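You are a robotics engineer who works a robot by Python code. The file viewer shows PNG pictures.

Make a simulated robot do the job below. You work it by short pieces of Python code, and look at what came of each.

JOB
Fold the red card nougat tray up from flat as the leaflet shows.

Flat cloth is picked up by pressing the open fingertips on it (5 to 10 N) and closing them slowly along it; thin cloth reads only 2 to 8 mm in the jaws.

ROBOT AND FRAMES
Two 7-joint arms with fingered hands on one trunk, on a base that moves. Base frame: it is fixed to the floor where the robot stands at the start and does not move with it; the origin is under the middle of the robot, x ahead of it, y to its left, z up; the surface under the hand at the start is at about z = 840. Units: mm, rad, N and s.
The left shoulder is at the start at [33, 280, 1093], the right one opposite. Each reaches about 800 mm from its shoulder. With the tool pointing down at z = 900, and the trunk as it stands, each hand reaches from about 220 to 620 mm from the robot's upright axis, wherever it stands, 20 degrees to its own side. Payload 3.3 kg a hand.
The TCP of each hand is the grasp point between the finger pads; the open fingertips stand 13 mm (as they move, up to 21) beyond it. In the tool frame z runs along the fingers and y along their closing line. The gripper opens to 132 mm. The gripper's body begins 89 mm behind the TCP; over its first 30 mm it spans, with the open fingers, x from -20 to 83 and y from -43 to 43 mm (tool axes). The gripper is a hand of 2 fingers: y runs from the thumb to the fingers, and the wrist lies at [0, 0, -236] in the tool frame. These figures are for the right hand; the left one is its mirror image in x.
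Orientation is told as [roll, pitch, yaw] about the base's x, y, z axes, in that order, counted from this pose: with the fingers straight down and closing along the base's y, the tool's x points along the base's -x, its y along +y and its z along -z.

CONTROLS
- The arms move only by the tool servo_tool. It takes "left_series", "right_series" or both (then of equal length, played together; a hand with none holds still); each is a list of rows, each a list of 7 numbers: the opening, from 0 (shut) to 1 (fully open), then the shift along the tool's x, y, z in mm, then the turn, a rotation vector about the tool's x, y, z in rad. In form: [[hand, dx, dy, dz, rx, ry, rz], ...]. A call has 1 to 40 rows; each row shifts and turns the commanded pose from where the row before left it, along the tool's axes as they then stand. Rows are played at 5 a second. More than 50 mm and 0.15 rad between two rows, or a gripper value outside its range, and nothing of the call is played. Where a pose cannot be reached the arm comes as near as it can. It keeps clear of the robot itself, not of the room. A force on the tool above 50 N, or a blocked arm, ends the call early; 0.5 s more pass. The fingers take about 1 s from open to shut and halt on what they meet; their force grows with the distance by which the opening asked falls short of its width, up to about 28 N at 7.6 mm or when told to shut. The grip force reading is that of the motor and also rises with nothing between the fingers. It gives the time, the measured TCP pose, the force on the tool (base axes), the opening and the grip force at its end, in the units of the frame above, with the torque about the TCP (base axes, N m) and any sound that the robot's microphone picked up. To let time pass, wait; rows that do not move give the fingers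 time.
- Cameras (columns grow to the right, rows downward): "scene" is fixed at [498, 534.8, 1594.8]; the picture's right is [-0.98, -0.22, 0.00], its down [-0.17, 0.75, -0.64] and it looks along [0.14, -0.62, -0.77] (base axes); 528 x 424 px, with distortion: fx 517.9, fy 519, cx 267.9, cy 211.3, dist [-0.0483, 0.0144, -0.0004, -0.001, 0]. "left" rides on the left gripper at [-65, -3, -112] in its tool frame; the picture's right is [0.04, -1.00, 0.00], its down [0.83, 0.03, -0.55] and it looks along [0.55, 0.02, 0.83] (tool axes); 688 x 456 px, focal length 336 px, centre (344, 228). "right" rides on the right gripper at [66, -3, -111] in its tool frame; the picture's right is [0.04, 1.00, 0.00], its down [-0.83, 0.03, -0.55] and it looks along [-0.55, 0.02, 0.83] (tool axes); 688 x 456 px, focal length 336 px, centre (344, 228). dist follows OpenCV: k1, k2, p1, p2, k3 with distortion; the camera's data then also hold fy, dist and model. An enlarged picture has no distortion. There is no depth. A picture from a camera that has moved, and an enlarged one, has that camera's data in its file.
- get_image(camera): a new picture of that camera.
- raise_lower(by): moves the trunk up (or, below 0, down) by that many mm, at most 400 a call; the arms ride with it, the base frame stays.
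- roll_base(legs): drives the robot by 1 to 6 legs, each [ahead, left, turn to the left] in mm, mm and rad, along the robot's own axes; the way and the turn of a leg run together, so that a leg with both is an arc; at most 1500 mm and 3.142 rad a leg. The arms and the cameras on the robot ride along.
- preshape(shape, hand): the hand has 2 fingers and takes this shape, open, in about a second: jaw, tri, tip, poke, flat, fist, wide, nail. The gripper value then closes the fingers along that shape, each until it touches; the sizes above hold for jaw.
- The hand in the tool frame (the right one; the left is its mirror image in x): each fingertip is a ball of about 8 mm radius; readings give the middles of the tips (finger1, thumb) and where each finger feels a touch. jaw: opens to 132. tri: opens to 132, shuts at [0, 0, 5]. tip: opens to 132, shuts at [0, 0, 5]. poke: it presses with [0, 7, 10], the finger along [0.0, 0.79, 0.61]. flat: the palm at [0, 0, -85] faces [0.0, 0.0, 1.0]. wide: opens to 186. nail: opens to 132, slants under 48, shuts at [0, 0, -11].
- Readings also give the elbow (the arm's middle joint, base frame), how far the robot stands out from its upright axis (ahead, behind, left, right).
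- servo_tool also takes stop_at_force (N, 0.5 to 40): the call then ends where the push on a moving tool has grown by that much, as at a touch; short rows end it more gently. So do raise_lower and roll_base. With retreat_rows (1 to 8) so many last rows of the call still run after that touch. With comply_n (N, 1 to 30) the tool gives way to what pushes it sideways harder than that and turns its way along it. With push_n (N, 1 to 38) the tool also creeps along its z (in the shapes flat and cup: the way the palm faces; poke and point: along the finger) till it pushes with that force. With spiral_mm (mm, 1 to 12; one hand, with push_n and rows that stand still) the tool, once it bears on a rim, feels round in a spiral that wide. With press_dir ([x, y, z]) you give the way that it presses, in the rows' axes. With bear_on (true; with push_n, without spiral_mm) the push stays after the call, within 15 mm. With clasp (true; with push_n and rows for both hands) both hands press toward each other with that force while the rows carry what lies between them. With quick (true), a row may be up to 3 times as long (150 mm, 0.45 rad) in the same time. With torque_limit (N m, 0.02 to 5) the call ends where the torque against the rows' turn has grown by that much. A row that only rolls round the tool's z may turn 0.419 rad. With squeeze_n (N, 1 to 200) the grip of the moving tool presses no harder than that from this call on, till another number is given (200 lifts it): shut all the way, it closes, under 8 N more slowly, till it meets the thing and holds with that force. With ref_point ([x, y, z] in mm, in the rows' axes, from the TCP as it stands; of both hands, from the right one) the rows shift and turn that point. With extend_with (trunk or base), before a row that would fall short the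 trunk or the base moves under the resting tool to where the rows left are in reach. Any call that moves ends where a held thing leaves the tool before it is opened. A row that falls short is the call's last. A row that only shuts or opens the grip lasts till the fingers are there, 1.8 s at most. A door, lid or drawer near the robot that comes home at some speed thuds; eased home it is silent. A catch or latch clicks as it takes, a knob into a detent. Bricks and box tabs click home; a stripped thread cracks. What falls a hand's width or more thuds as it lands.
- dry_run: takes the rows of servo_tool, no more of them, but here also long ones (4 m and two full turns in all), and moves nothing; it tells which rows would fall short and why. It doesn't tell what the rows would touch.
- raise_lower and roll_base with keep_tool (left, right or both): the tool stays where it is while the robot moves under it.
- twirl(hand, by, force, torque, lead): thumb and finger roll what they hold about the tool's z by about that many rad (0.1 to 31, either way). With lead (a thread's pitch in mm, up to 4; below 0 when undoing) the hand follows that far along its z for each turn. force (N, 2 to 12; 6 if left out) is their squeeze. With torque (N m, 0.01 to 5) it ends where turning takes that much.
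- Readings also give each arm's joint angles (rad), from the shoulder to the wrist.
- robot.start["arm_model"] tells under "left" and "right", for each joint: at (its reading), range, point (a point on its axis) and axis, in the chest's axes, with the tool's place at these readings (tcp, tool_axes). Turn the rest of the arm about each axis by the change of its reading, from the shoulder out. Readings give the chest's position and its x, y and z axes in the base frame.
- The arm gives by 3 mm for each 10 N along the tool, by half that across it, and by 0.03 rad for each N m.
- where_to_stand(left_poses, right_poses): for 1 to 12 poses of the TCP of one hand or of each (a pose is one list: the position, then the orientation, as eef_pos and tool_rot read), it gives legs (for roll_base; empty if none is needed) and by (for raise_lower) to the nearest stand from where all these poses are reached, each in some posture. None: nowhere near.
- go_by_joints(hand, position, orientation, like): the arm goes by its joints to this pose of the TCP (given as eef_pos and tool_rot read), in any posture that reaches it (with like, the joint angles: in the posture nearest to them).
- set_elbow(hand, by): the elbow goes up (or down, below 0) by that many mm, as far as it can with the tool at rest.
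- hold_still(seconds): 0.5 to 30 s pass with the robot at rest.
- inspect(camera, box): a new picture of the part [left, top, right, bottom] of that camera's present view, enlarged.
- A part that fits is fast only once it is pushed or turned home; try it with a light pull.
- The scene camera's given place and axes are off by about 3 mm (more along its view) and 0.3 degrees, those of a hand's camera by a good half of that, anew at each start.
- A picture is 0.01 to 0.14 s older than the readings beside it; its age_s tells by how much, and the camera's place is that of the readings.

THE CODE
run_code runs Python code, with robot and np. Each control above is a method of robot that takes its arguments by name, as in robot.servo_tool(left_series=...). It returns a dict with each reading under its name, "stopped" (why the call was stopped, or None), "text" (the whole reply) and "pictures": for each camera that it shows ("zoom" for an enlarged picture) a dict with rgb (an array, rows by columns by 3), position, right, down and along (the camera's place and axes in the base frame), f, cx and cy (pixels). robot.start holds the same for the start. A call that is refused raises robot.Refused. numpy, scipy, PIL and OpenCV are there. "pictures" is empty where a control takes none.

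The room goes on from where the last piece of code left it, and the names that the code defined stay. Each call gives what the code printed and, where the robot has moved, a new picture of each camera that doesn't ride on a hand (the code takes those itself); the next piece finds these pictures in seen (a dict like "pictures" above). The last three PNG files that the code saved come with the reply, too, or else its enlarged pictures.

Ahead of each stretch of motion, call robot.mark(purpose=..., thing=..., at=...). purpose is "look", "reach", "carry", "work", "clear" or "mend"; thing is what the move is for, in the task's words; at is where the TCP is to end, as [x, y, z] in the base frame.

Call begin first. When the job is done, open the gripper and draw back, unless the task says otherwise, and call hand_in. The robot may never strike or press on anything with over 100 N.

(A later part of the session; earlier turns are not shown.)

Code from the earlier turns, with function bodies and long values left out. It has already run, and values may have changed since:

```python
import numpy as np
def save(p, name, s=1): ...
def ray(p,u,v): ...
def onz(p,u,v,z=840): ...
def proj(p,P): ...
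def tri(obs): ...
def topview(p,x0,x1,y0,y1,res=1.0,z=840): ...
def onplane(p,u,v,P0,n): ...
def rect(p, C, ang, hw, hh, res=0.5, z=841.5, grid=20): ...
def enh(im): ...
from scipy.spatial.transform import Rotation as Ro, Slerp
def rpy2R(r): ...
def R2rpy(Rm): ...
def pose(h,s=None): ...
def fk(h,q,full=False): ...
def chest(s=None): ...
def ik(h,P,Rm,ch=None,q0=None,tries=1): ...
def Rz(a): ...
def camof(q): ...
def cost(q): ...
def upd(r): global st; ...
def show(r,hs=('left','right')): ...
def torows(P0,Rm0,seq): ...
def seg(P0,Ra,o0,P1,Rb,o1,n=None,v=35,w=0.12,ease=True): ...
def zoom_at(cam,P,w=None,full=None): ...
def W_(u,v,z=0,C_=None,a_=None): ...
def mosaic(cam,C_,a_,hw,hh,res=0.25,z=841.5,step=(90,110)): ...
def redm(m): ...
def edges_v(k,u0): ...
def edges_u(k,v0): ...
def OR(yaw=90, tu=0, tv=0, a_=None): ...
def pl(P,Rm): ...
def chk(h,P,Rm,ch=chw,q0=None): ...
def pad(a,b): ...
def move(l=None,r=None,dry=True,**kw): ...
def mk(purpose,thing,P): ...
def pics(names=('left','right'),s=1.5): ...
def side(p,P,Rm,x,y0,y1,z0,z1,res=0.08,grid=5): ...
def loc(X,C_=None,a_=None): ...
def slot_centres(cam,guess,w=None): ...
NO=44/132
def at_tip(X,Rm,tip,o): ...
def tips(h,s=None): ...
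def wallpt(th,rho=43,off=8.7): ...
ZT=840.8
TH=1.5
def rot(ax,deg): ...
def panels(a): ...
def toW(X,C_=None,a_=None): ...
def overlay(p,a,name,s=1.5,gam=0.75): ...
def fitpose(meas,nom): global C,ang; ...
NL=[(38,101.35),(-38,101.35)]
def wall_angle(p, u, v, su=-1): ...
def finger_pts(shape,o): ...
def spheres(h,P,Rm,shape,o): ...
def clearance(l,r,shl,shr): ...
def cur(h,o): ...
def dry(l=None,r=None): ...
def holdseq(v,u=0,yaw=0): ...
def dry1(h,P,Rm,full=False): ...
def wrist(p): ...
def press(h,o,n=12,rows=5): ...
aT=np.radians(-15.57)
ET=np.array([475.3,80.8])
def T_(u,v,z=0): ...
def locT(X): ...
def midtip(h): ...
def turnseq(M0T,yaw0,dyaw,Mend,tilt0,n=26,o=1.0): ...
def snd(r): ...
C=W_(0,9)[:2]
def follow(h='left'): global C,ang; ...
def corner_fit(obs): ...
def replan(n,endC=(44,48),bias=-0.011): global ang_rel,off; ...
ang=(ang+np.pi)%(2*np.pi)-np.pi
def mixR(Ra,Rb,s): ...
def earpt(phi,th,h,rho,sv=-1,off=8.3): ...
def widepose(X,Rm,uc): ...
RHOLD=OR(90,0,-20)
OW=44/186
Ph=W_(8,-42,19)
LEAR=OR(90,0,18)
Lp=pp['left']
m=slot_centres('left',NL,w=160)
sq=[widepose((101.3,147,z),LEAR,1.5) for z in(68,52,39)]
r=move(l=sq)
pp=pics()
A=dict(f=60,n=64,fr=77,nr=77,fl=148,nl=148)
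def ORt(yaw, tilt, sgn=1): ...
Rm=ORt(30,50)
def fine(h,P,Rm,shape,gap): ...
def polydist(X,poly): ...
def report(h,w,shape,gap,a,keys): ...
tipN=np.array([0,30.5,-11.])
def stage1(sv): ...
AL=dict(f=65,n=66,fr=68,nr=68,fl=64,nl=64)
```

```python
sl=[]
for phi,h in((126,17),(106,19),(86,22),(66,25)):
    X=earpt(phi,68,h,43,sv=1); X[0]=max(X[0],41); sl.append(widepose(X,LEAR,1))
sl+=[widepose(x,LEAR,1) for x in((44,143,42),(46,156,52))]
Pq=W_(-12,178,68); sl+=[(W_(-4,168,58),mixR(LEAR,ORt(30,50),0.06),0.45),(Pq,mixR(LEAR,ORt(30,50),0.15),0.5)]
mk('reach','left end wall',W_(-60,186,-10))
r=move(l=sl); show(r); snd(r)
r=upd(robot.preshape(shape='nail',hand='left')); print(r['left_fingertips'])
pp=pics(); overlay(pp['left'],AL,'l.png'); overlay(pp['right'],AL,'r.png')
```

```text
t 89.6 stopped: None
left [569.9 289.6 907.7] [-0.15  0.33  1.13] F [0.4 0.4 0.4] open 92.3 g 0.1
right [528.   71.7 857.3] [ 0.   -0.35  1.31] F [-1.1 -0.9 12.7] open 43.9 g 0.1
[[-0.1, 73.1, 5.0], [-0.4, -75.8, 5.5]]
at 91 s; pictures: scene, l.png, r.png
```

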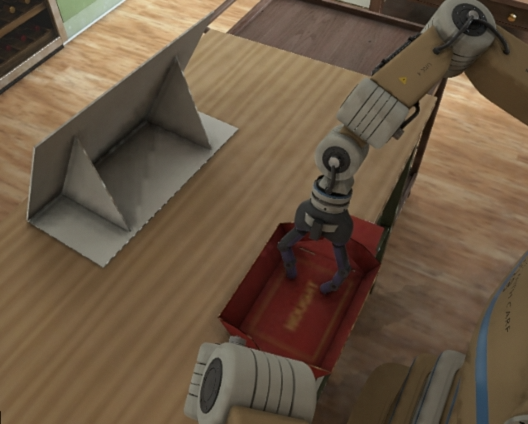

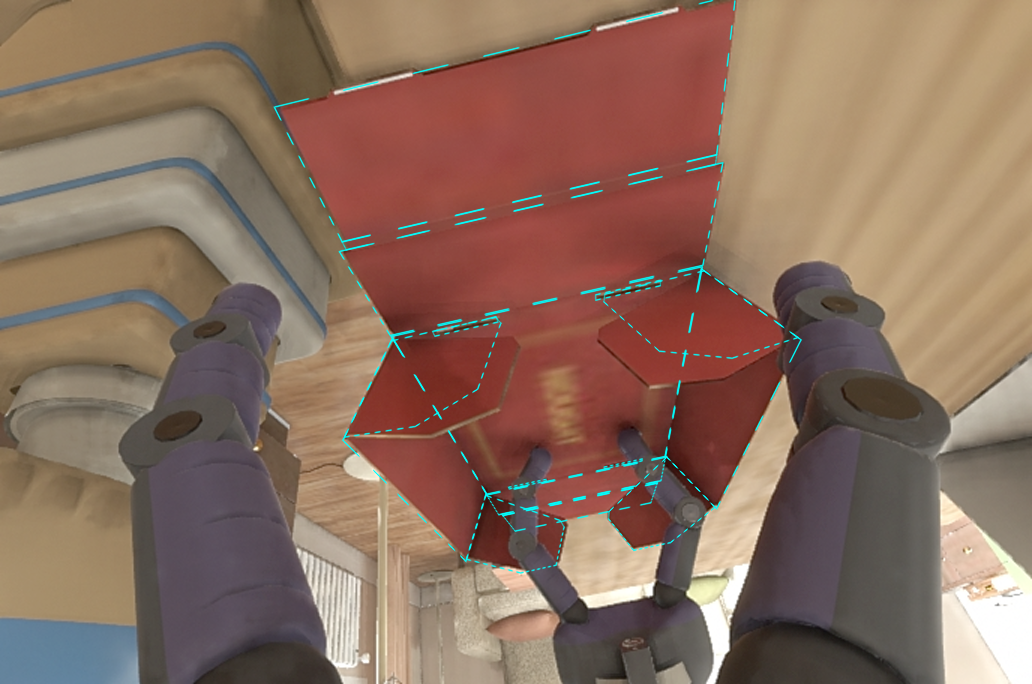

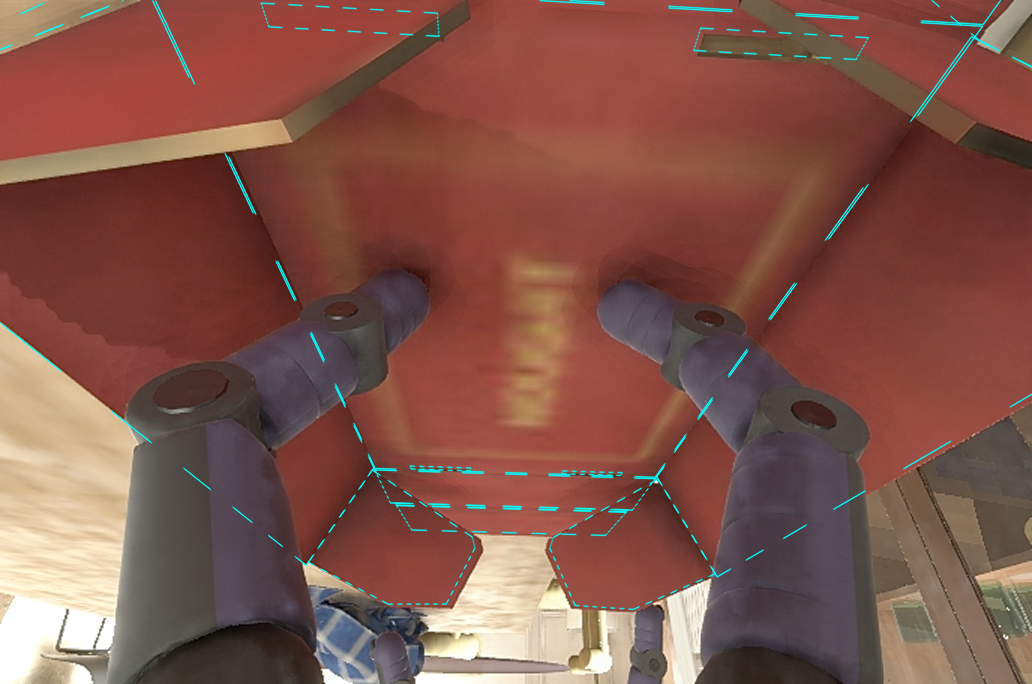

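```python
print(loc(onz(pp['left'],331/1.5,88/1.5,ZT)),loc(onz(pp['left'],300/1.5,2/1.5,ZT)),loc(onz(pp['left'],275/1.5,106/1.5,ZT+1)),loc(T_(0,250)))
AL=dict(f=65,n=66,fr=78,nr=78,fl=79,nl=79)
S1=stage1(1)
wps=[at_tip(W_(u,w,z),ORt(yw,tl),tipN,NO) for u,w,z,yw,tl,_,_ in S1]
P0,Ra=pose('left')
sl=seg(P0,Ra,1.0,*wps[0],n=9); sl=[(p+np.array([0,0,10*np.sin(np.pi*(i+1)/9)]),q,max(NO,1-(i+1)/6*(1-NO))) for i,(p,q,o) in enumerate(sl)]
for w in sl: print(report('left',w,'nail' if w[2]<0.4 else 'jaw',w[2]*132,AL,['l2','nl','fl','n']))
print(dry(sl+wps[1:]))
mk('reach','left end wall',wps[3][0])
r=move(l=sl+wps[1:4]+[wps[3]]); show(r); snd(r); print(r['left_fingertips'],tips('left'),r.get('left_touch'))
pp=pics(); overlay(pp['left'],AL,'l.png'); overlay(pp['right'],AL,'r.png')
```

```text
[-48.88 214.33   0.  ] [-46.91 235.61   0.  ] [-65.65 213.62   1.  ] [-47.31 203.65   0.  ]
l2 43+d | nl 73+d | fl 47-d | n 77+d | table 53+d
l2 40+d | nl 72-d | fl 44-d | n 80+d | table 49+d
l2 35+d | nl 59-d | fl 42-d | n 82+d | table 44+d
l2 30+d | nl 47-d | fl 46-d | n 84+d | table 38+d
l2 24+d | nl 39-d | fl 55-d | n 83+d | table 33+d
l2 33+d | nl 50-d | fl 78-d | n 83-d | table 42+d
l2 26+d | nl 50-d | fl 84-d | n 75-d | table 38+d
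l2 20+d | nl 50-d | fl 88-d | n 69-d | table 35+d
l2 16+d | nl 50-d | fl 91-d | n 65-d | table 33+d
left hand would fall short: row 7, 8, 9, 10, 11 (row 7: joint 3, 4 at its end (1 is at the shoulder); short by 10.0 mm and 0.122 rad; another posture of the arm reaches t
DRY: left hand would fall short: row 7, 8, 9, 10, 11 (row 7: joint 3, 4 at its end (1 is at the shoulder); short by 10.0 mm and 0.122 rad; another posture of the arm reaches the last pose; with extend_with the robot looks for a place from which the rows are in reach)
left fingertips at the last pose, as now bent (base frame): [[521.0, 323.0, 788.0], [545.0, 231.0, 901.0]]
Traceback (most recent call last):
  File "code62", line 11, in <module>
    r=move(l=sl+wps[1:4]+[wps[3]]); show(r); snd(r); print(r['left_fingertips'],tips('left'),r.get('left_touch'))
                                    ~~~~^^^
  File "code9", line 8, in show
    print('t',r.get('clock'),'stopped:',r['stopped'])
              ^^^^^
AttributeError: 'NoneType' object has no attribute 'get'
at 91 s; pictures: scene
```

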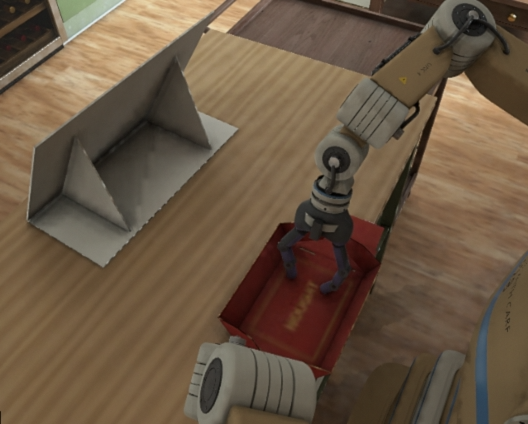

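```python
def dryseq(h,ws,n0=9):
    s=seg(*pose(h),NO,*ws[0],n=n0)+list(ws[1:]); t=robot.dry_run(**{h+'_series':torows(*pose(h),s)})['text'].split('\n')[0]
    return t[:150]
for yw,tl,tu in[(20,50,0),(10,50,0),(0,50,0),(20,40,0),(30,35,0),(25,50,12),(30,50,20)]:
    Rm=Rz(ang)@rot([0,1,0],tu)@Rz(-ang)@ORt(yw,tl)
    ws=[at_tip(W_(u,w,z),Rm,tipN,NO) for u,w,z in[(-66,226,14),(-63,222,-4),(-61,206,-10),(-60,188,-10),(-60,182,11)]]
    print(yw,tl,tu,np.round(locT(ws[3][0]+Rm@np.array([0,0,-236]))),report('left',ws[3],'nail',44,AL,['l2','nl']),dryseq('left',ws))
for tl in(55,65,72):
    Rm=ORt(0,tl); ws=[at_tip(W_(-10,w,z),Rm,tipN,NO) for w,z in[(200,30),(160,30),(125,40)]]
    print('roll',tl,dryseq('left',ws,12))
```

```text
20 50 0 [-65. 378. 158.] l2 2+m | nl 29-J2 | table 5+d every row is in reach
10 50 0 [-39. 385. 158.] l2 2+m | nl 29-J2 | table 4+J2 every row is in reach
0 50 0 [-13. 387. 158.] l2 2+m | nl 29-J2 | table -1+J1 every row is in reach
20 40 0 [-54. 348. 182.] l2 -3+m | nl 18-J2 | table 5+d every row is in reach
30 35 0 [-65. 324. 192.] l2 -3+J2 | nl 15-J2 | table 5+d every row is in reach
25 50 12 [-41. 373. 168.] l2 0+m | nl 27-J2 | table 5+d every row is in reach
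30 50 20 [-27. 367. 174.] l2 -0+m | nl 27-J2 | table 5+d every row is in reach
roll 55 every row is in reach
roll 65 every row is in reach
roll 72 every row is in reach
at 91 s; pictures: scene
```

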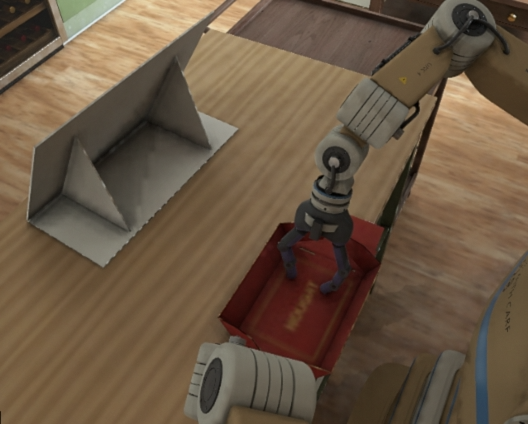

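```python
S1=[(-67,229,16,18,49,0,0),(-64,226,-2,18,50,0,0),(-62,216,-10,18,50,0,0),(-61,200,-10,18,50,0,0),(-60,186,-10,18,50,0,0),
    (-60,185,0,18,51,5,5),(-60,182,11,18,53,11,10),(-58,176,21,16,55,17,15),(-54,167,27,14,57,25,17),(-49,157,30,12,58,37,12),(-44,146.5,32,9,58,48,9),(-40,137,38,6,57,60,9),(-37,127,44,4,56,74,9),(-36,119,46.5,2,55,84,9),(-36,114.5,47,0,55,90,9)]
wps=[at_tip(W_(u,w,z),ORt(yw,tl),tipN,NO) for u,w,z,yw,tl,_,_ in S1]
sl=seg(P0,Ra,1.0,*wps[0],n=10); sl=[(p+np.array([0,0,10*np.sin(np.pi*(i+1)/10)]),q,max(NO,1-(i+1)/6*(1-NO))) for i,(p,q,o) in enumerate(sl)]
for w in sl[::2]+wps[:5]: print(report('left',w,'nail' if w[2]<0.4 else 'jaw',w[2]*132,AL,['l2','nl','fl','n']))
print(dry(sl+wps[1:]))
mk('reach','left end wall',wps[4][0])
r=move(l=sl+wps[1:5]+[wps[4]]); show(r); snd(r); print(r['left_fingertips'],tips('left'),r.get('left_touch'))
pp=pics(); overlay(pp['left'],AL,'l.png'); overlay(pp['right'],AL,'r.png')
```

```text
l2 43+d | nl 74+d | fl 48-d | n 79+d | table 53+d
l2 36+d | nl 65-d | fl 45-d | n 89+d | table 43+d
l2 28+d | nl 51-d | fl 57-d | n 97+d | table 31+d
l2 29+d | nl 63-d | fl 85-d | n 96-d | table 33+d
l2 17+d | nl 68-d | fl 94-d | n 89-d | table 22+d
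l2 13+d | nl 70-d | fl 97-d | n 88-d | table 18+d
l2 4+d | nl 67-J2 | fl 90-d | n 84-d | table 9+d
l2 3+d | nl 57-J2 | fl 81-d | n 74-d | table 7+d
l2 2+d | nl 41-J2 | fl 70-d | n 60-d | table 6+d
l2 1+m | nl 27-J2 | fl 62-d | n 49-d | table 5+d
every row is in reach
Traceback (most recent call last):
  File "code64", line 9, in <module>
    r=move(l=sl+wps[1:5]+[wps[4]]); show(r); snd(r); print(r['left_fingertips'],tips('left'),r.get('left_touch'))
  File "code19", line 11, in move
    res=upd(robot.servo_tool(**a,**kw));
            ~~~~~~~~~~~~~~~~^^^^^^^^^^
Refused: row 5 steps farther than a row can; nothing moved
at 91 s; pictures: scene
```

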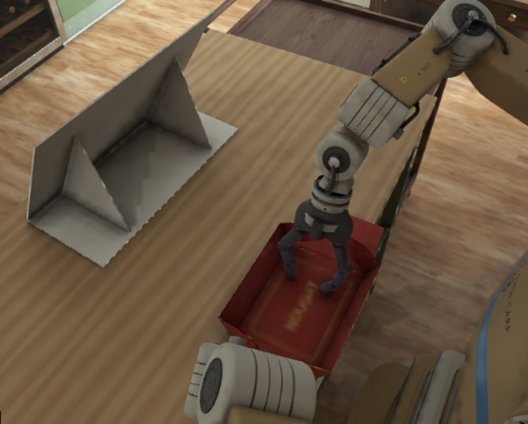

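```python
sl=seg(P0,Ra,1.0,*wps[0],n=12); sl=[(p+np.array([0,0,10*np.sin(np.pi*(i+1)/12)]),q,max(NO,1-(i+1)/7*(1-NO))) for i,(p,q,o) in enumerate(sl)]
mk('reach','left end wall',wps[4][0])
r=move(l=sl+wps[1:5]+[wps[4]]); show(r); snd(r); print(r['left_fingertips'],tips('left'),r.get('left_touch'))
pp=pics(); overlay(pp['left'],AL,'l.png'); overlay(pp['right'],AL,'r.png')
```

```text
t 94.4 stopped: None
left [524.5 280.4 846.1] [-0.87 -0.    0.04] F [ 0.   0.1 -0.1] open 41.7 g 0.3
right [528.2  71.7 857.1] [ 0.   -0.35  1.3 ] F [-0.5 -0.3 13.8] open 43.9 g 0.0
[[0.4, 30.3, -10.5], [0.4, -29.8, -12.2]] [array([-62.19, 185.26, -11.14]), array([-50.92, 149.64,  35.96])] None
at 94 s; pictures: scene, l.png, r.png
```

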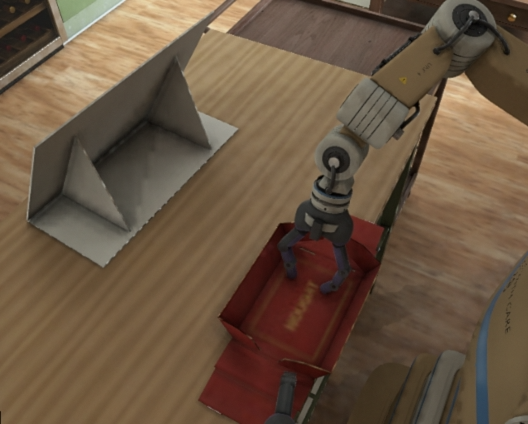

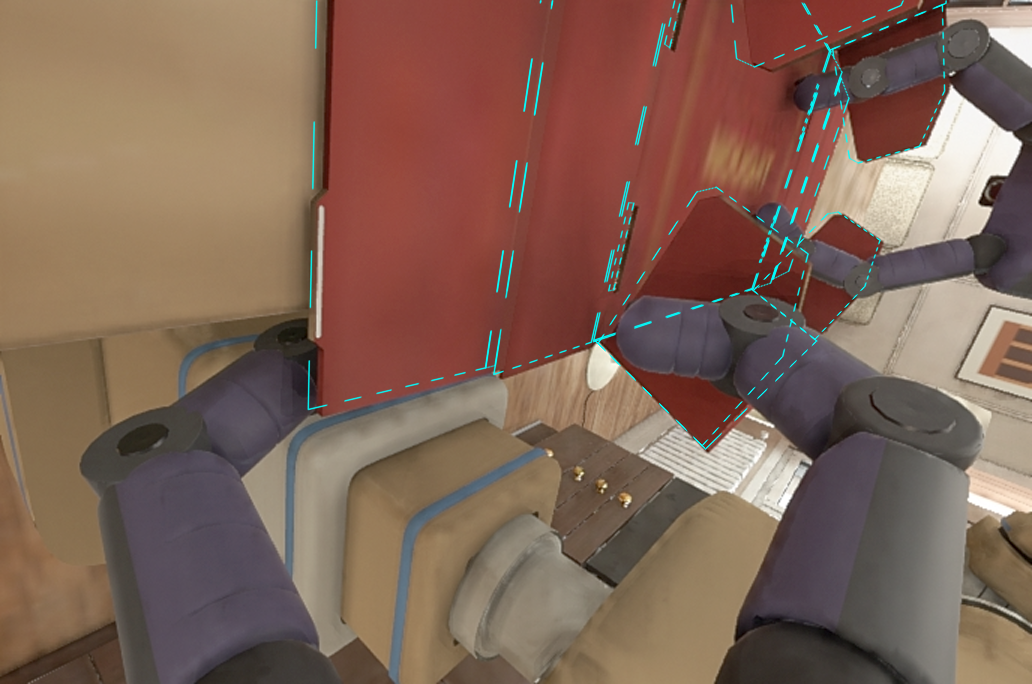

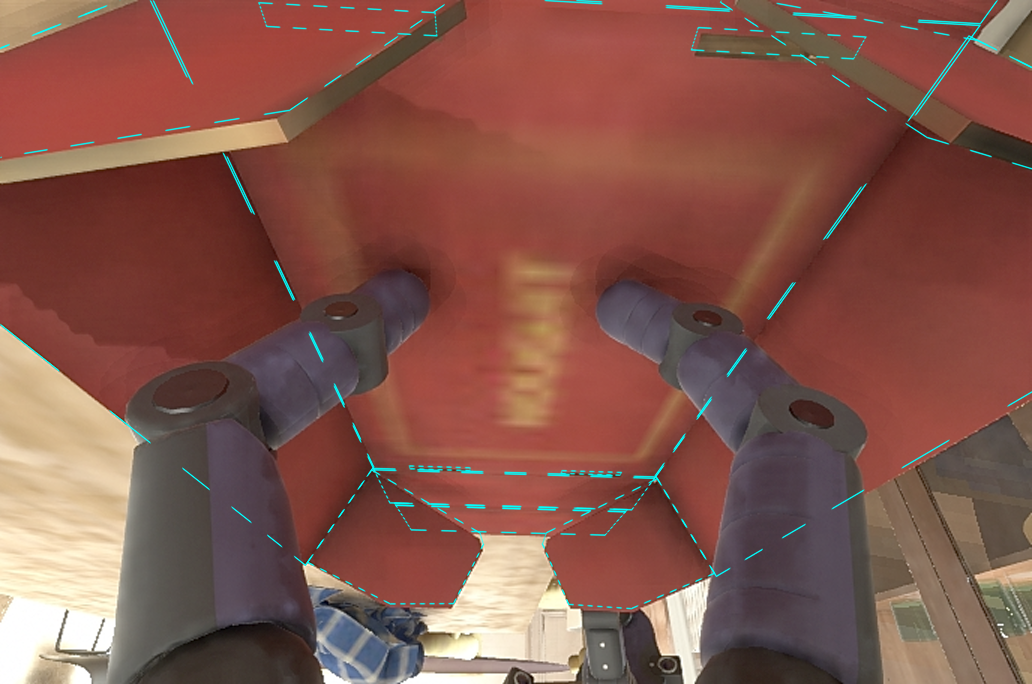

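```python
mk('work','left end wall',wps[-1][0])
r=move(l=wps[5:]+[wps[-1]]*2); show(r); snd(r); print(r['left_fingertips'],tips('left'),r.get('left_touch'),r.get('left_mean force'))
A=dict(AL,l=90,l1=5,l2=5,fl=90,nl=90)
pp=pics(); overlay(pp['left'],A,'l.png'); overlay(pp['right'],A,'r.png')
```

```text
t 97.0 stopped: None
left [523.4 207.5 907.5] [-0.96  0.   -0.27] F [0.4 0.7 0.1] open 41.7 g 0.1
right [528.1  71.8 857.2] [ 0.   -0.35  1.31] F [-0.5 -1.  13.3] open 44.1 g 0.2
[[-0.4, 30.1, -10.0], [0.4, -29.8, -12.2]] [array([-34.73, 114.05,  47.75]), array([-35.24,  81.55,  98.12])] [[-0.3, 26.3, -2.4], None] [0.08, 1.21, -0.12]
at 97 s; pictures: scene, l.png, r.png
```

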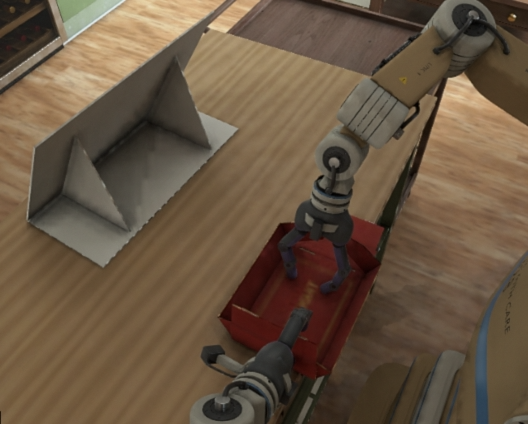

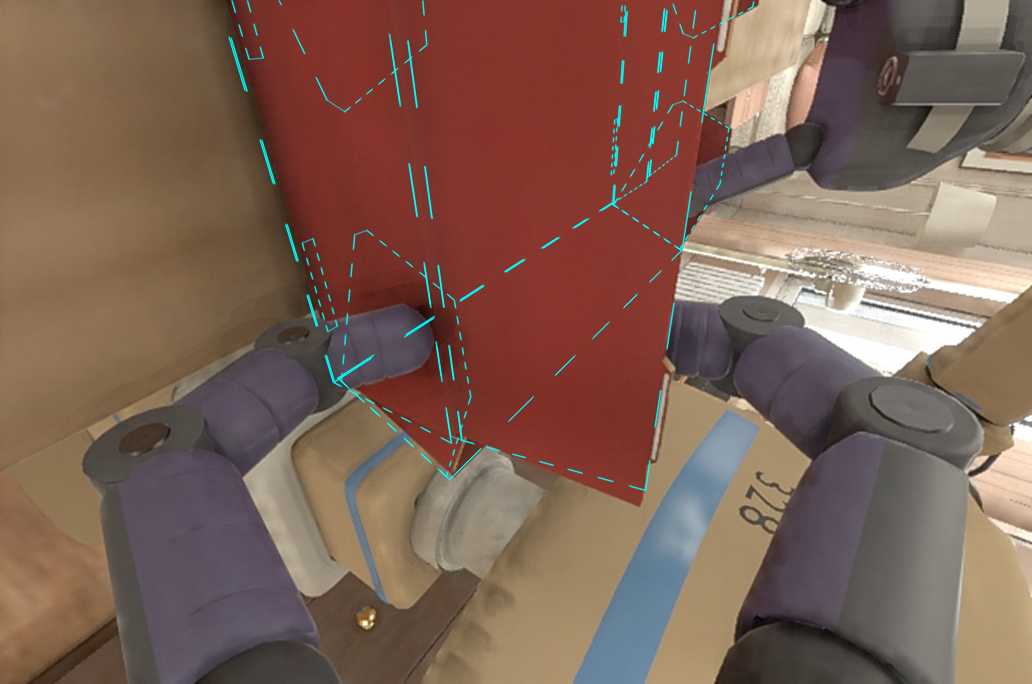

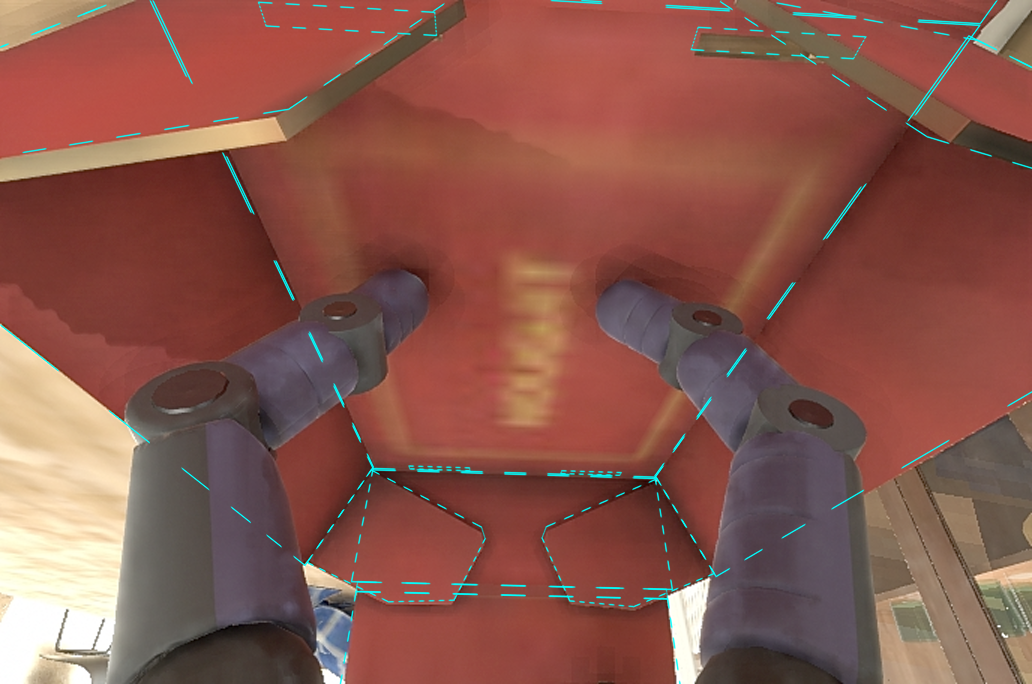

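```python
ex=[(-36,124,45,0,55),(-35,135,41,0,55),(-33,148,36,0,54),(-30,165,43,0,53),(-26,182,59,0,52),(-20,195,80,3,49),(-14,198,102,10,44),(-8,186,120,20,38)]
sl=[at_tip(W_(u,w,z),ORt(yw,tl),tipN,NO) for u,w,z,yw,tl in ex]
LHOLD=OR(90,0,8); Ph=W_(8,42,4)
mid=(W_(6,75,92),mixR(sl[-1][1],LHOLD,0.8),NO)
sl+=seg(*sl[-1],*mid,n=8,ease=False)+[(W_(8,55,72),mixR(sl[-1][1],LHOLD,0.9),NO),(W_(8,45,46),LHOLD,NO),(W_(8,42,22),LHOLD,NO),(Ph+[0,0,4],LHOLD,NO),(Ph,LHOLD,NO)]
P1,Rb=pose('right')
Pq=W_(-12,-178,76); Rq=mixR(RHOLD,ORt(-18,50,-1),0.15)
sr=[(P1,Rb,OW)]*7+[(P1+[0,0,12],Rb,OW),(P1+[0,0,38],Rb,OW),(W_(8,-52,82),Rb,OW),(W_(6,-78,94),Rb,0.3),(W_(2,-110,95),mixR(RHOLD,Rq,0.3),0.38),(W_(-4,-142,90),mixR(RHOLD,Rq,0.6),0.46),(W_(-9,-166,82),mixR(RHOLD,Rq,0.85),0.54),(Pq,Rq,0.6)]
A=dict(AL,l=45,l1=2,l2=2)
for i,w in enumerate(sl): print(i,report('left',w,'nail',44,dict(A,l=[76,62,48][i]) if i<3 else A,['l','l2','nl','fl']))
print(clearance(sl,[(a,b,c*186/132) for a,b,c in sr],'nail','jaw')); print(dry(sl,sr))
print(np.abs(np.array(torows(*pose('left'),sl))[:,4:]).max(), np.linalg.norm(np.array(torows(*pose('left'),sl))[:,4:],axis=1).max())
```

```text
0 l -2+d | l2 3+d | nl 2+d | fl 44+d | table 32+J2
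1 l -2+d | l2 2+d | nl 13+d | fl 45+d | table 28+J2
2 l -1+d | l2 -0+d | nl 18-d | fl 49+d | table 23+J2
3 l 14+d | l2 5+d | nl 26-d | fl 58-d | table 31+J2
4 l 36+d | l2 7+d | nl 47-d | fl 68-d | table 47+J2
5 l 58+d | l2 7+d | nl 69-d | fl 80-d | table 69+J2
6 l 76+d | l2 21+d | nl 84+d | fl 90-d | table 93+J2
7 l 84+d | l2 33+d | nl 86+d | fl 90+d | table 112+d
8 l 77+d | l2 30+d | nl 75+d | fl 82+d | table 109+d
9 l 70+d | l2 29+d | nl 64+d | fl 74+d | table 106+d
10 l 65+d | l2 29+J2 | nl 55+d | fl 67+d | table 104+d
11 l 62+d | l2 33+J2 | nl 46+d | fl 62+d | table 101+d
12 l 62+d | l2 42+J2 | nl 40+d | fl 59+d | table 98+d
13 l 65+d | l2 53+J2 | nl 37+d | fl 58+d | table 96+d
14 l 69+d | l2 64+J2 | nl 38+d | fl 57-d | table 94+d
15 l 76+d | l2 75+J2 | nl 43+d | fl 56-d | table 91+d
16 l 81+d | l2 81cam | nl 47+J2 | fl 57-d | table 73+d
17 l 73+d | l2 66cam | nl 52+J2 | fl 50-J2 | table 49+d
18 l 62+d | l2 49cam | nl 50+J1 | fl 49-J1 | table 25+d
19 l 56+J2 | l2 40cam | nl 44cam | fl 37cam | table 11+d
20 l 52cam | l2 37cam | nl 40cam | fl 33cam | table 7+d
[119. 130. 142. 155. 169. 178. 177. 161. 147. 151. 171. 197. 225. 243.
 247. 230. 204. 192. 186. 183. 182.]
every row is in reach
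0.1317817545780642 0.20347017553981056
at 97 s; pictures: scene
```

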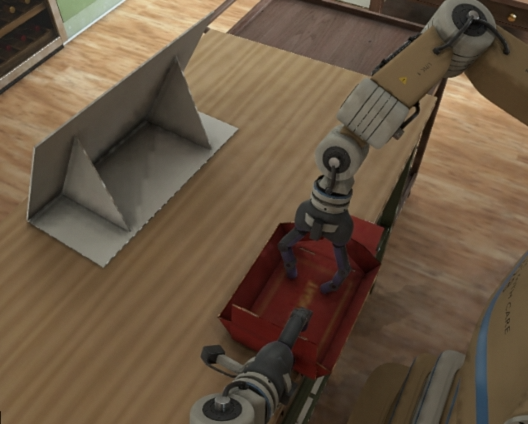

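```python
def densify(seqs,starts,vmax=45,wmax=0.145):
    outs=[[] for _ in seqs]; prev=[(s[0],s[1],q[0][2]) for s,q in zip(starts,seqs)]
    for i in range(len(seqs[0])):
        n=1
        for p,q in zip(prev,seqs):
            n=max(n,int(np.ceil(np.linalg.norm(q[i][0]-p[0])/vmax)),int(np.ceil(Ro.from_matrix(p[1].T@q[i][1]).magnitude()/wmax)))
        for k,(p,q) in enumerate(zip(prev,seqs)): outs[k]+=seg(*p,*q[i],n=n,ease=False)
        prev=[q[i] for q in seqs]
    return outs
def go(l=None,r=None,**kw):
    if l is not None and r is not None:
        l,r=pad(l,r); l,r=densify([l,r],[pose('left'),pose('right')])
    elif l is not None: l=densify([l],[pose('left')])[0]
    else: r=densify([r],[pose('right')])[0]
    res=move(l=l,r=r,**kw); show(res); snd(res); return res
mk('reach','floor of the tray and right end wall',Ph)
r=go(l=sl,r=sr)
mk('work','floor of the red card tray',Ph-[0,0,4])
r=press('left',NO,10,rows=5); show(r); print(r['left_fingertips'],r.get('left_touch'),tips('left'))
mk('reach','right end wall',W_(-60,-186,-10))
r=upd(robot.preshape(shape='nail',hand='right')); show(r)
pp=pics(); overlay(pp['left'],A,'l.png'); overlay(pp['right'],A,'r.png')
```

```text
t 102.8 stopped: None
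left [554.3 151.5 844.4] [-0.    0.14  1.29] F [ 0.6 -0.4  1. ] open 43.0 g 0.2
right [473.4 -55.2 910.6] [ 0.15 -0.41  1.  ] F [-0.3 -0.9 -0.3] open 111.2 g 0.0
t 104.3 stopped: None
left [553.1 150.5 838.6] [-0.    0.14  1.29] F [ 0.5  1.3 13. ] open 43.6 g 0.0
right [473.  -55.3 910.6] [ 0.15 -0.41  1.  ] F [ 0.7 -0.2 -0.2] open 111.2 g 0.1
[[-0.1, 29.8, -11.5], [0.4, -29.8, -12.2]] [[-5.8, 25.7, -2.8], [-4.9, -24.9, -2.6]] [array([-20.88,  43.55,   9.15]), array([38.72, 42.79,  9.97])]
t 105.2 stopped: None
left [552.9 150.6 838.8] [0.   0.14 1.29] F [ 0.  1. 12.] open 43.0 g 0.0
right [473.1 -55.3 910.6] [ 0.15 -0.41  1.  ] F [ 0.2  0.  -1.2] open 131.7 g 0.0
at 105 s; pictures: scene, l.png, r.png
```

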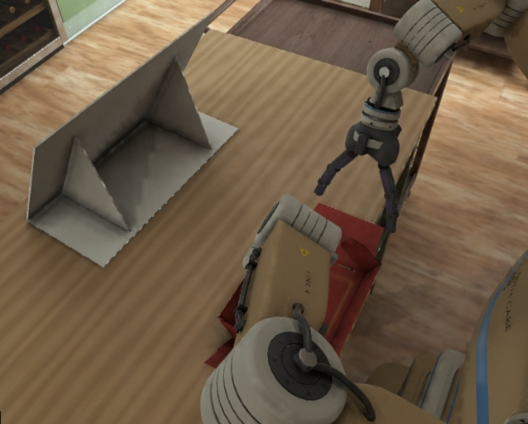

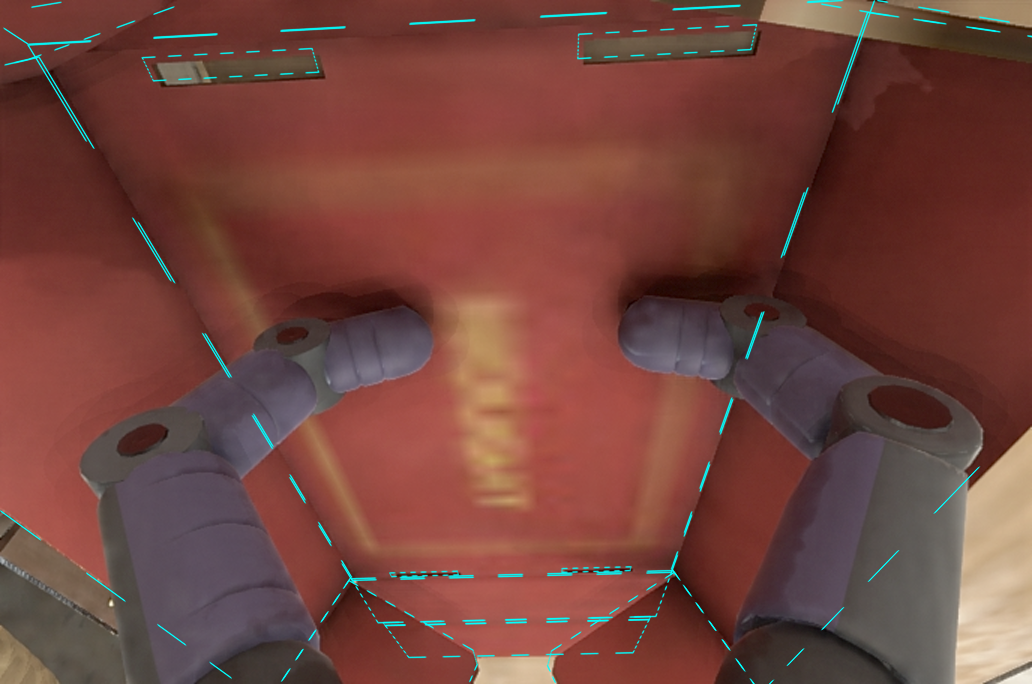

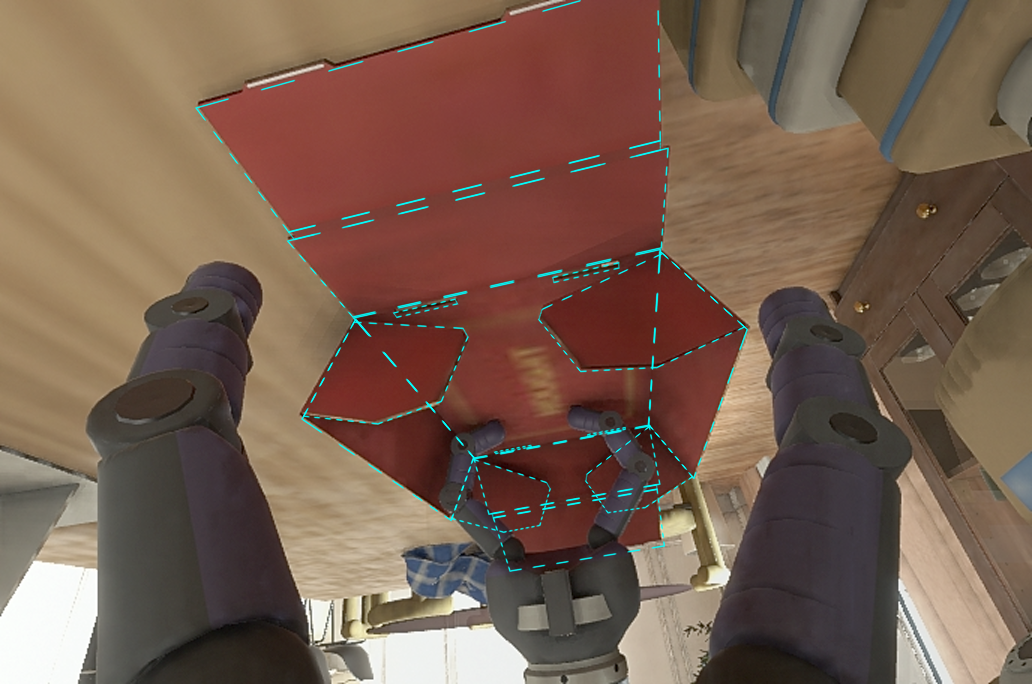

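```python
print(loc(T_(0,-140)))
tipT=np.array([0,-30.8,-11.6])
A=dict(AL,l=45,l1=2,l2=2)
for y0 in(18,12,8):
    wpr=[at_tip(W_(u+1,-w,z),ORt(-yw*y0/18,tl,-1),tipT,NO) for u,w,z,yw,tl,_,_ in S1]
    P1,Rb=pose('right')
    sr=seg(P1,Rb,1.0,*wpr[0],n=15); sr=[(p+np.array([0,0,10*np.sin(np.pi*(i+1)/15)]),q,max(NO,1-(i+1)/7*(1-NO))) for i,(p,q,o) in enumerate(sr)]
    print(y0,dry(None,sr+wpr[1:]),report('right',wpr[4],'nail',44,A,['r2','nr']))
```

```text
[ -47.32 -186.35    0.  ]
18 every row is in reach r2 1-m | nr 25+J2 | table 4-d
12 every row is in reach r2 1-m | nr 25+J2 | table 3-J2
8 every row is in reach r2 1-m | nr 25+J2 | table 2-J2
at 105 s; pictures: scene
```

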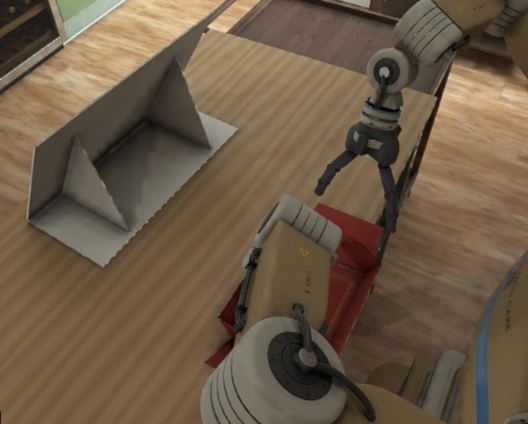

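```python
wpr=[at_tip(W_(u,-w,z),ORt(-yw,tl,-1),tipT,NO) for u,w,z,yw,tl,_,_ in S1]
sr=seg(P1,Rb,1.0,*wpr[0],n=15); sr=[(p+np.array([0,0,12*np.sin(np.pi*(i+1)/15)]),q,max(NO,1-(i+1)/7*(1-NO))) for i,(p,q,o) in enumerate(sr)]
for w in sr[::2]: print(report('right',w,'nail' if w[2]<0.4 else 'jaw',w[2]*132,A,['r2','nr','fr','n']))
mk('reach','right end wall',wpr[4][0])
r=go(r=sr+wpr[1:5]+[wpr[4]]); print(r['right_fingertips'],tips('right'),r.get('right_touch'))
pp=pics(); overlay(pp['left'],A,'l.png'); overlay(pp['right'],A,'r.png')
```

```text
r2 45-d | nr 45+d | fr 73-d | n 54+d | table 47-d
r2 44-d | nr 42+d | fr 75-d | n 59+d | table 45-d
r2 40-d | nr 42+d | fr 80-d | n 64+d | table 42-d
r2 49-d | nr 59+d | fr 93+d | n 84+d | table 50-d
r2 38-d | nr 60+d | fr 94+d | n 84+d | table 38-J2
r2 28-d | nr 63+d | fr 95+d | n 84+d | table 26-J2
r2 20-d | nr 65+d | fr 95+d | n 86+d | table 18-J2
r2 13-d | nr 68+d | fr 96+d | n 87+d | table 18-d
t 109.5 stopped: None
left [554.3 149.6 840.1] [-0.    0.14  1.29] F [2.  2.  9.4] open 43.0 g 0.0
right [441.3 -27.  848.5] [ 0.88 -0.   -0.58] F [0.  0.2 0.3] open 42.0 g 0.0
[[-0.4, 29.8, -11.3], [-0.2, -31.4, -10.6]] [array([ -47.6 , -149.56,   37.84]), array([ -59.6 , -186.25,   -9.66])] None
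at 110 s; pictures: scene, l.png, r.png
```

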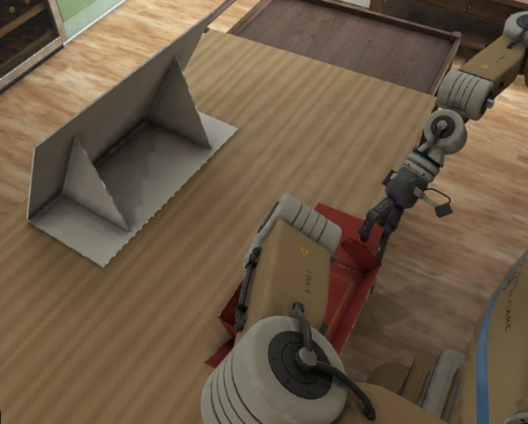

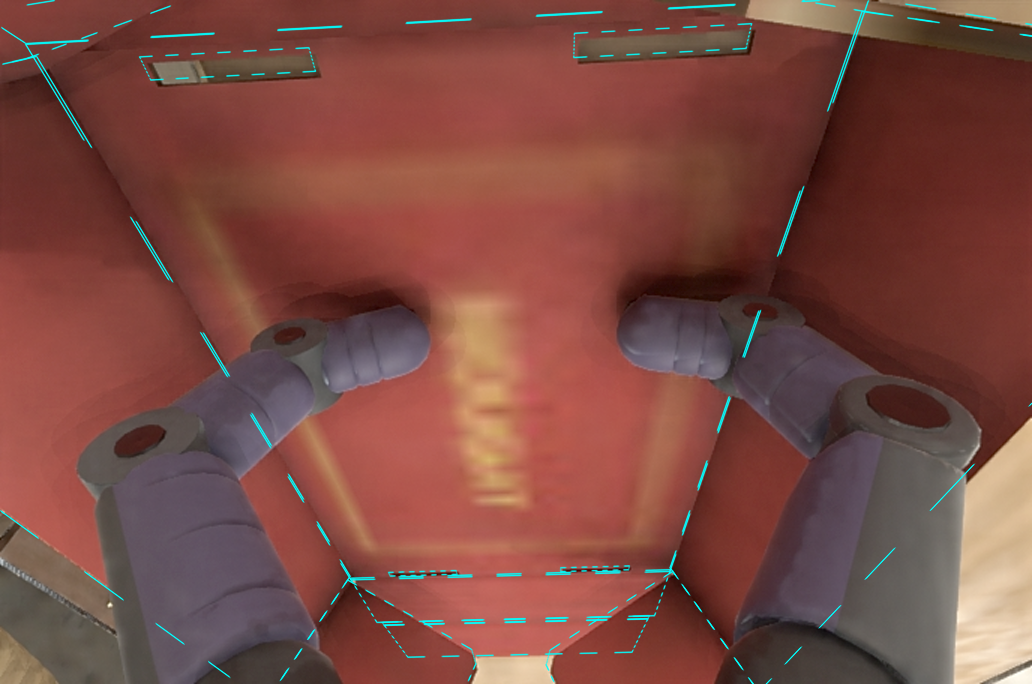

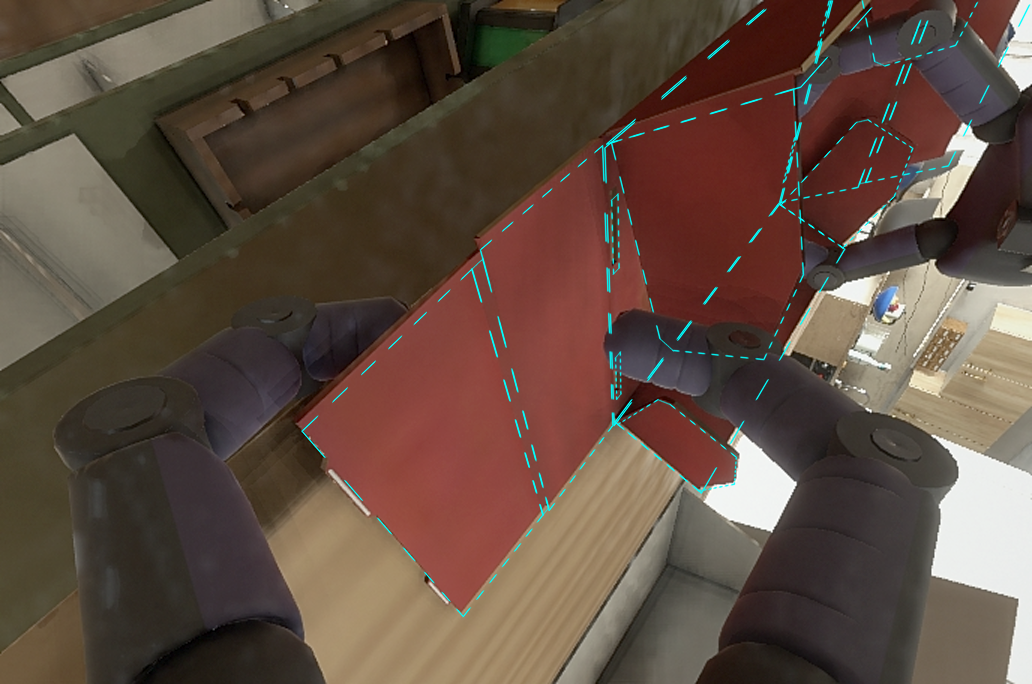

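```python
wl=at_tip(W_(-36,-113.5,47),ORt(0,55,-1),tipT,NO)
mk('work','right end wall',wl[0])
r=go(r=wpr[5:-1]+[wl]*3); print(r['right_fingertips'],tips('right'),r.get('right_touch'),r.get('right_mean force'))
A=dict(AL,l=45,l1=2,l2=2,r=90,r1=3,r2=3,fr=90,nr=90)
pp=pics(); overlay(pp['left'],A,'l.png'); overlay(pp['right'],A,'r.png')
```

```text
t 112.0 stopped: None
left [554.2 149.6 840.5] [-0.    0.14  1.29] F [0.2 0.9 8.4] open 42.6 g 0.1
right [476.   39.8 906.3] [ 0.96  0.01 -0.27] F [ 0.6 -2.2 -1.1] open 42.9 g 0.0
[[-0.4, 29.8, -11.3], [0.1, -30.1, -11.3]] [array([-35.04, -77.88,  96.41]), array([ -35.91, -112.14,   47.27])] [None, [2.2, -25.3, -2.9]] [-0.11, -1.65, 0.04]
at 112 s; pictures: scene, l.png, r.png
```

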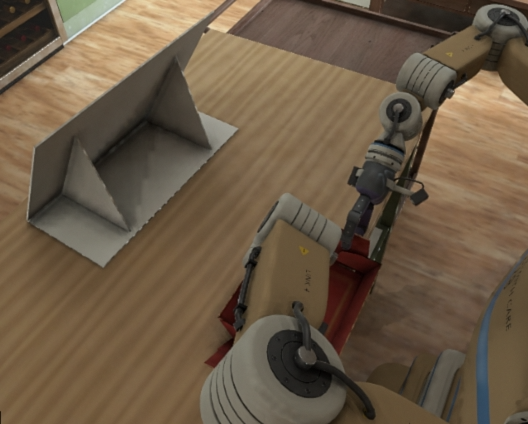

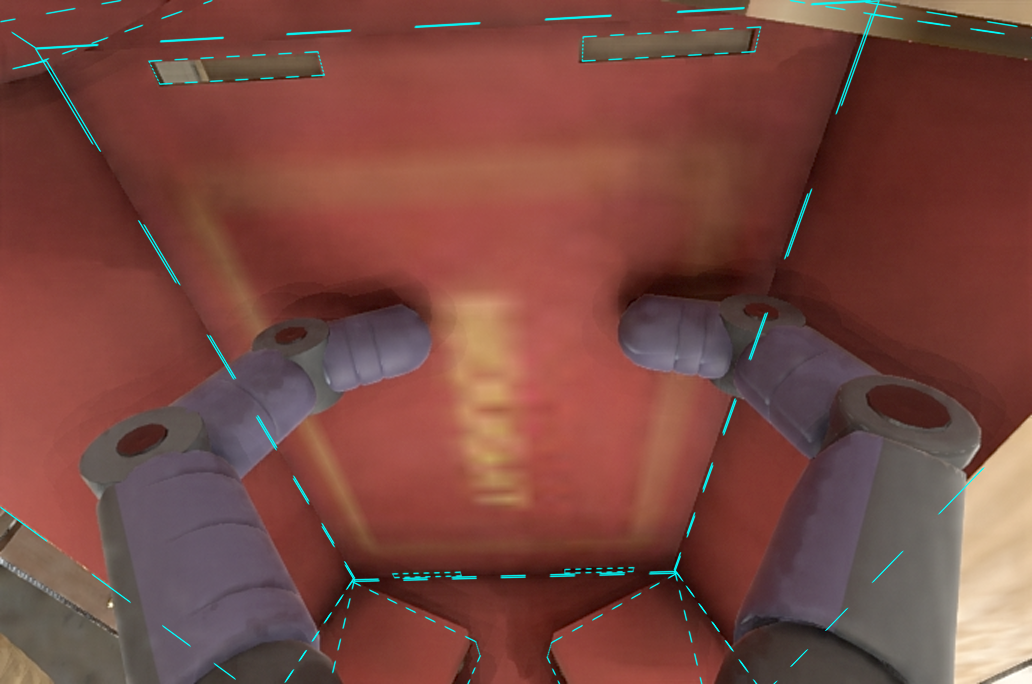

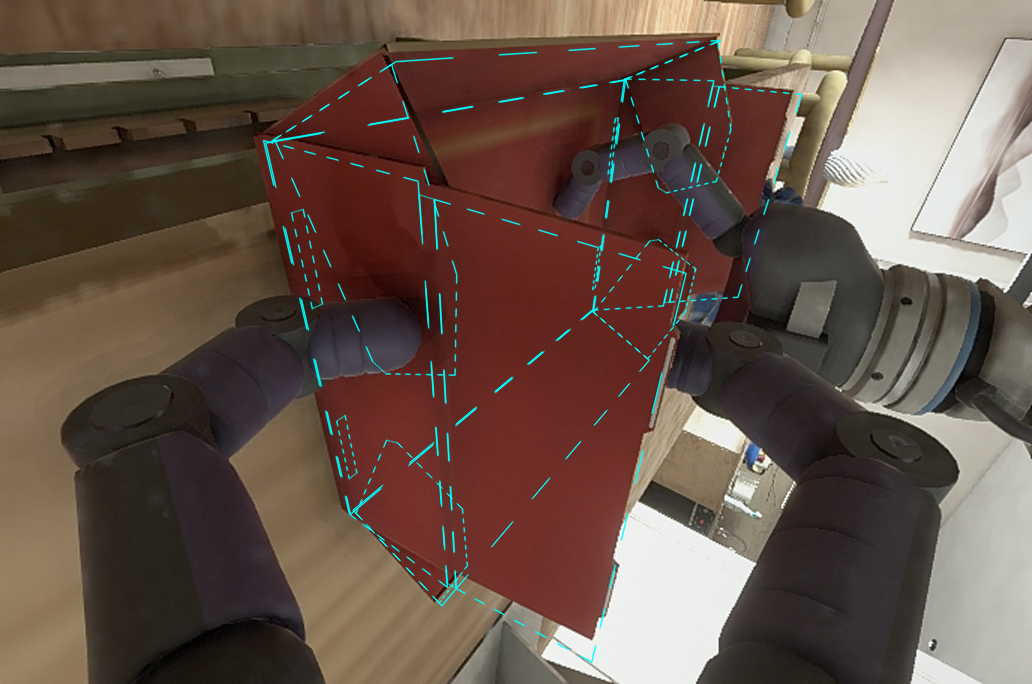

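```python
def pair(sv,u,O,I,gap=None):
    O=np.array(O,float);I=np.array(I,float); d=O-I; sep=np.linalg.norm(d); tl=np.degrees(np.arctan2(-d[1],d[0]))
    Rm=ORt(0,tl,sv); M=(O+I)/2; g=max(0,sep-17) if gap is None else gap
    return (W_(u,sv*M[0],M[1])-Rm@np.array([0,0,-11.2]),Rm,g/132)
def OT(O,tl,sep=61): return (O,(O[0]-sep*np.cos(np.radians(tl)),O[1]+sep*np.sin(np.radians(tl))))
PH1=[(-34,*OT((112,56),54),8),(-30,*OT((109.5,63),51),22),(-25,*OT((104,66.5),47),42),(-20,*OT((98,67),42),57),(-16,(95,66),(58,96),66),(-14,(95,66),(65,81),66)]
PH2=[(-11,(103,67),(65,74),76),(-8,(112,63),(64.5,68),84),(-5,(115,52),(64,64.5),88),(-3,(114,42),(61.5,61),91)]
PH3=[(-1,(114,38),(63.5,48),110),(0,(114,33),(67.6,35.4),130),(0,(114,28),(74.9,25.6),148),(0,(114,24),(83,19.5),163)]
def check(h,sv,PH):
    e='l' if sv>0 else 'r'
    for u,O,I,ps in PH:
        w=pair(sv,u,O,I); a={**AL,e:90,e+'1':ps/2,e+'2':ps/2}
        print(np.round(O),np.round(I),'gap %.1f'%(w[2]*132),report(h,w,'nail',w[2]*132,a,[e,e+'1',e+'2']))
check('right',-1,PH1+PH2+PH3)
sq=[pair(-1,*p[:3]) for p in PH1+PH2+PH3]
print(clearance(cur('left',NO),sq,'nail','nail'),dry(None,densify([sq],[pose('right')])[0]))
```

```text
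[112  56] [ 76. 105.] gap 44.0 r -2-d | r1 -2-d | r2 -2-d | table 43-J2
[110.  63.] [ 71. 110.] gap 44.0 r 2-d | r1 -1-d | r2 -2-d | table 51-J2
[104.  66.] [ 62. 111.] gap 44.0 r 4-d | r1 1-d | r2 -3-d | table 56-J2
[98 67] [ 53. 108.] gap 44.0 r 5-d | r1 2-d | r2 -3-d | table 59-J2
[95 66] [58 96] gap 30.6 r 5-d | r1 1-d | r2 -4-d | table 58-d
[95 66] [65 81] gap 16.5 r 7-d | r1 3-d | r2 -4-d | table 58-d
[103  67] [65 74] gap 21.6 r 5-d | r1 2-d | r2 -1+d | table 59-d
[112  63] [64. 68.] gap 30.8 r 3-d | r1 2-d | r2 -1+d | table 55-d
[115  52] [64. 64.] gap 35.5 r 1-d | r1 1-d | r2 -2+d | table 44-d
[114  42] [62. 61.] gap 38.8 r -0-d | r1 6-d | r2 -3+d | table 34-d
[114  38] [64. 48.] gap 34.5 r -0-d | r1 9-d | r2 -2+d | table 30-d
[114  33] [68. 35.] gap 29.5 r -0-d | r1 12-d | r2 -1+d | table 25-d
[114  28] [75. 26.] gap 22.2 r -0-d | r1 14-d | r2 -1+d | table 18+d
[114  24] [83. 20.] gap 14.3 r -0-d | r1 14-m | r2 -0+d | table 12+d
[84. 77. 67. 54. 55. 56. 43. 38. 43. 45. 41. 44. 44. 31.] every row is in reach
at 112 s; pictures: scene
```

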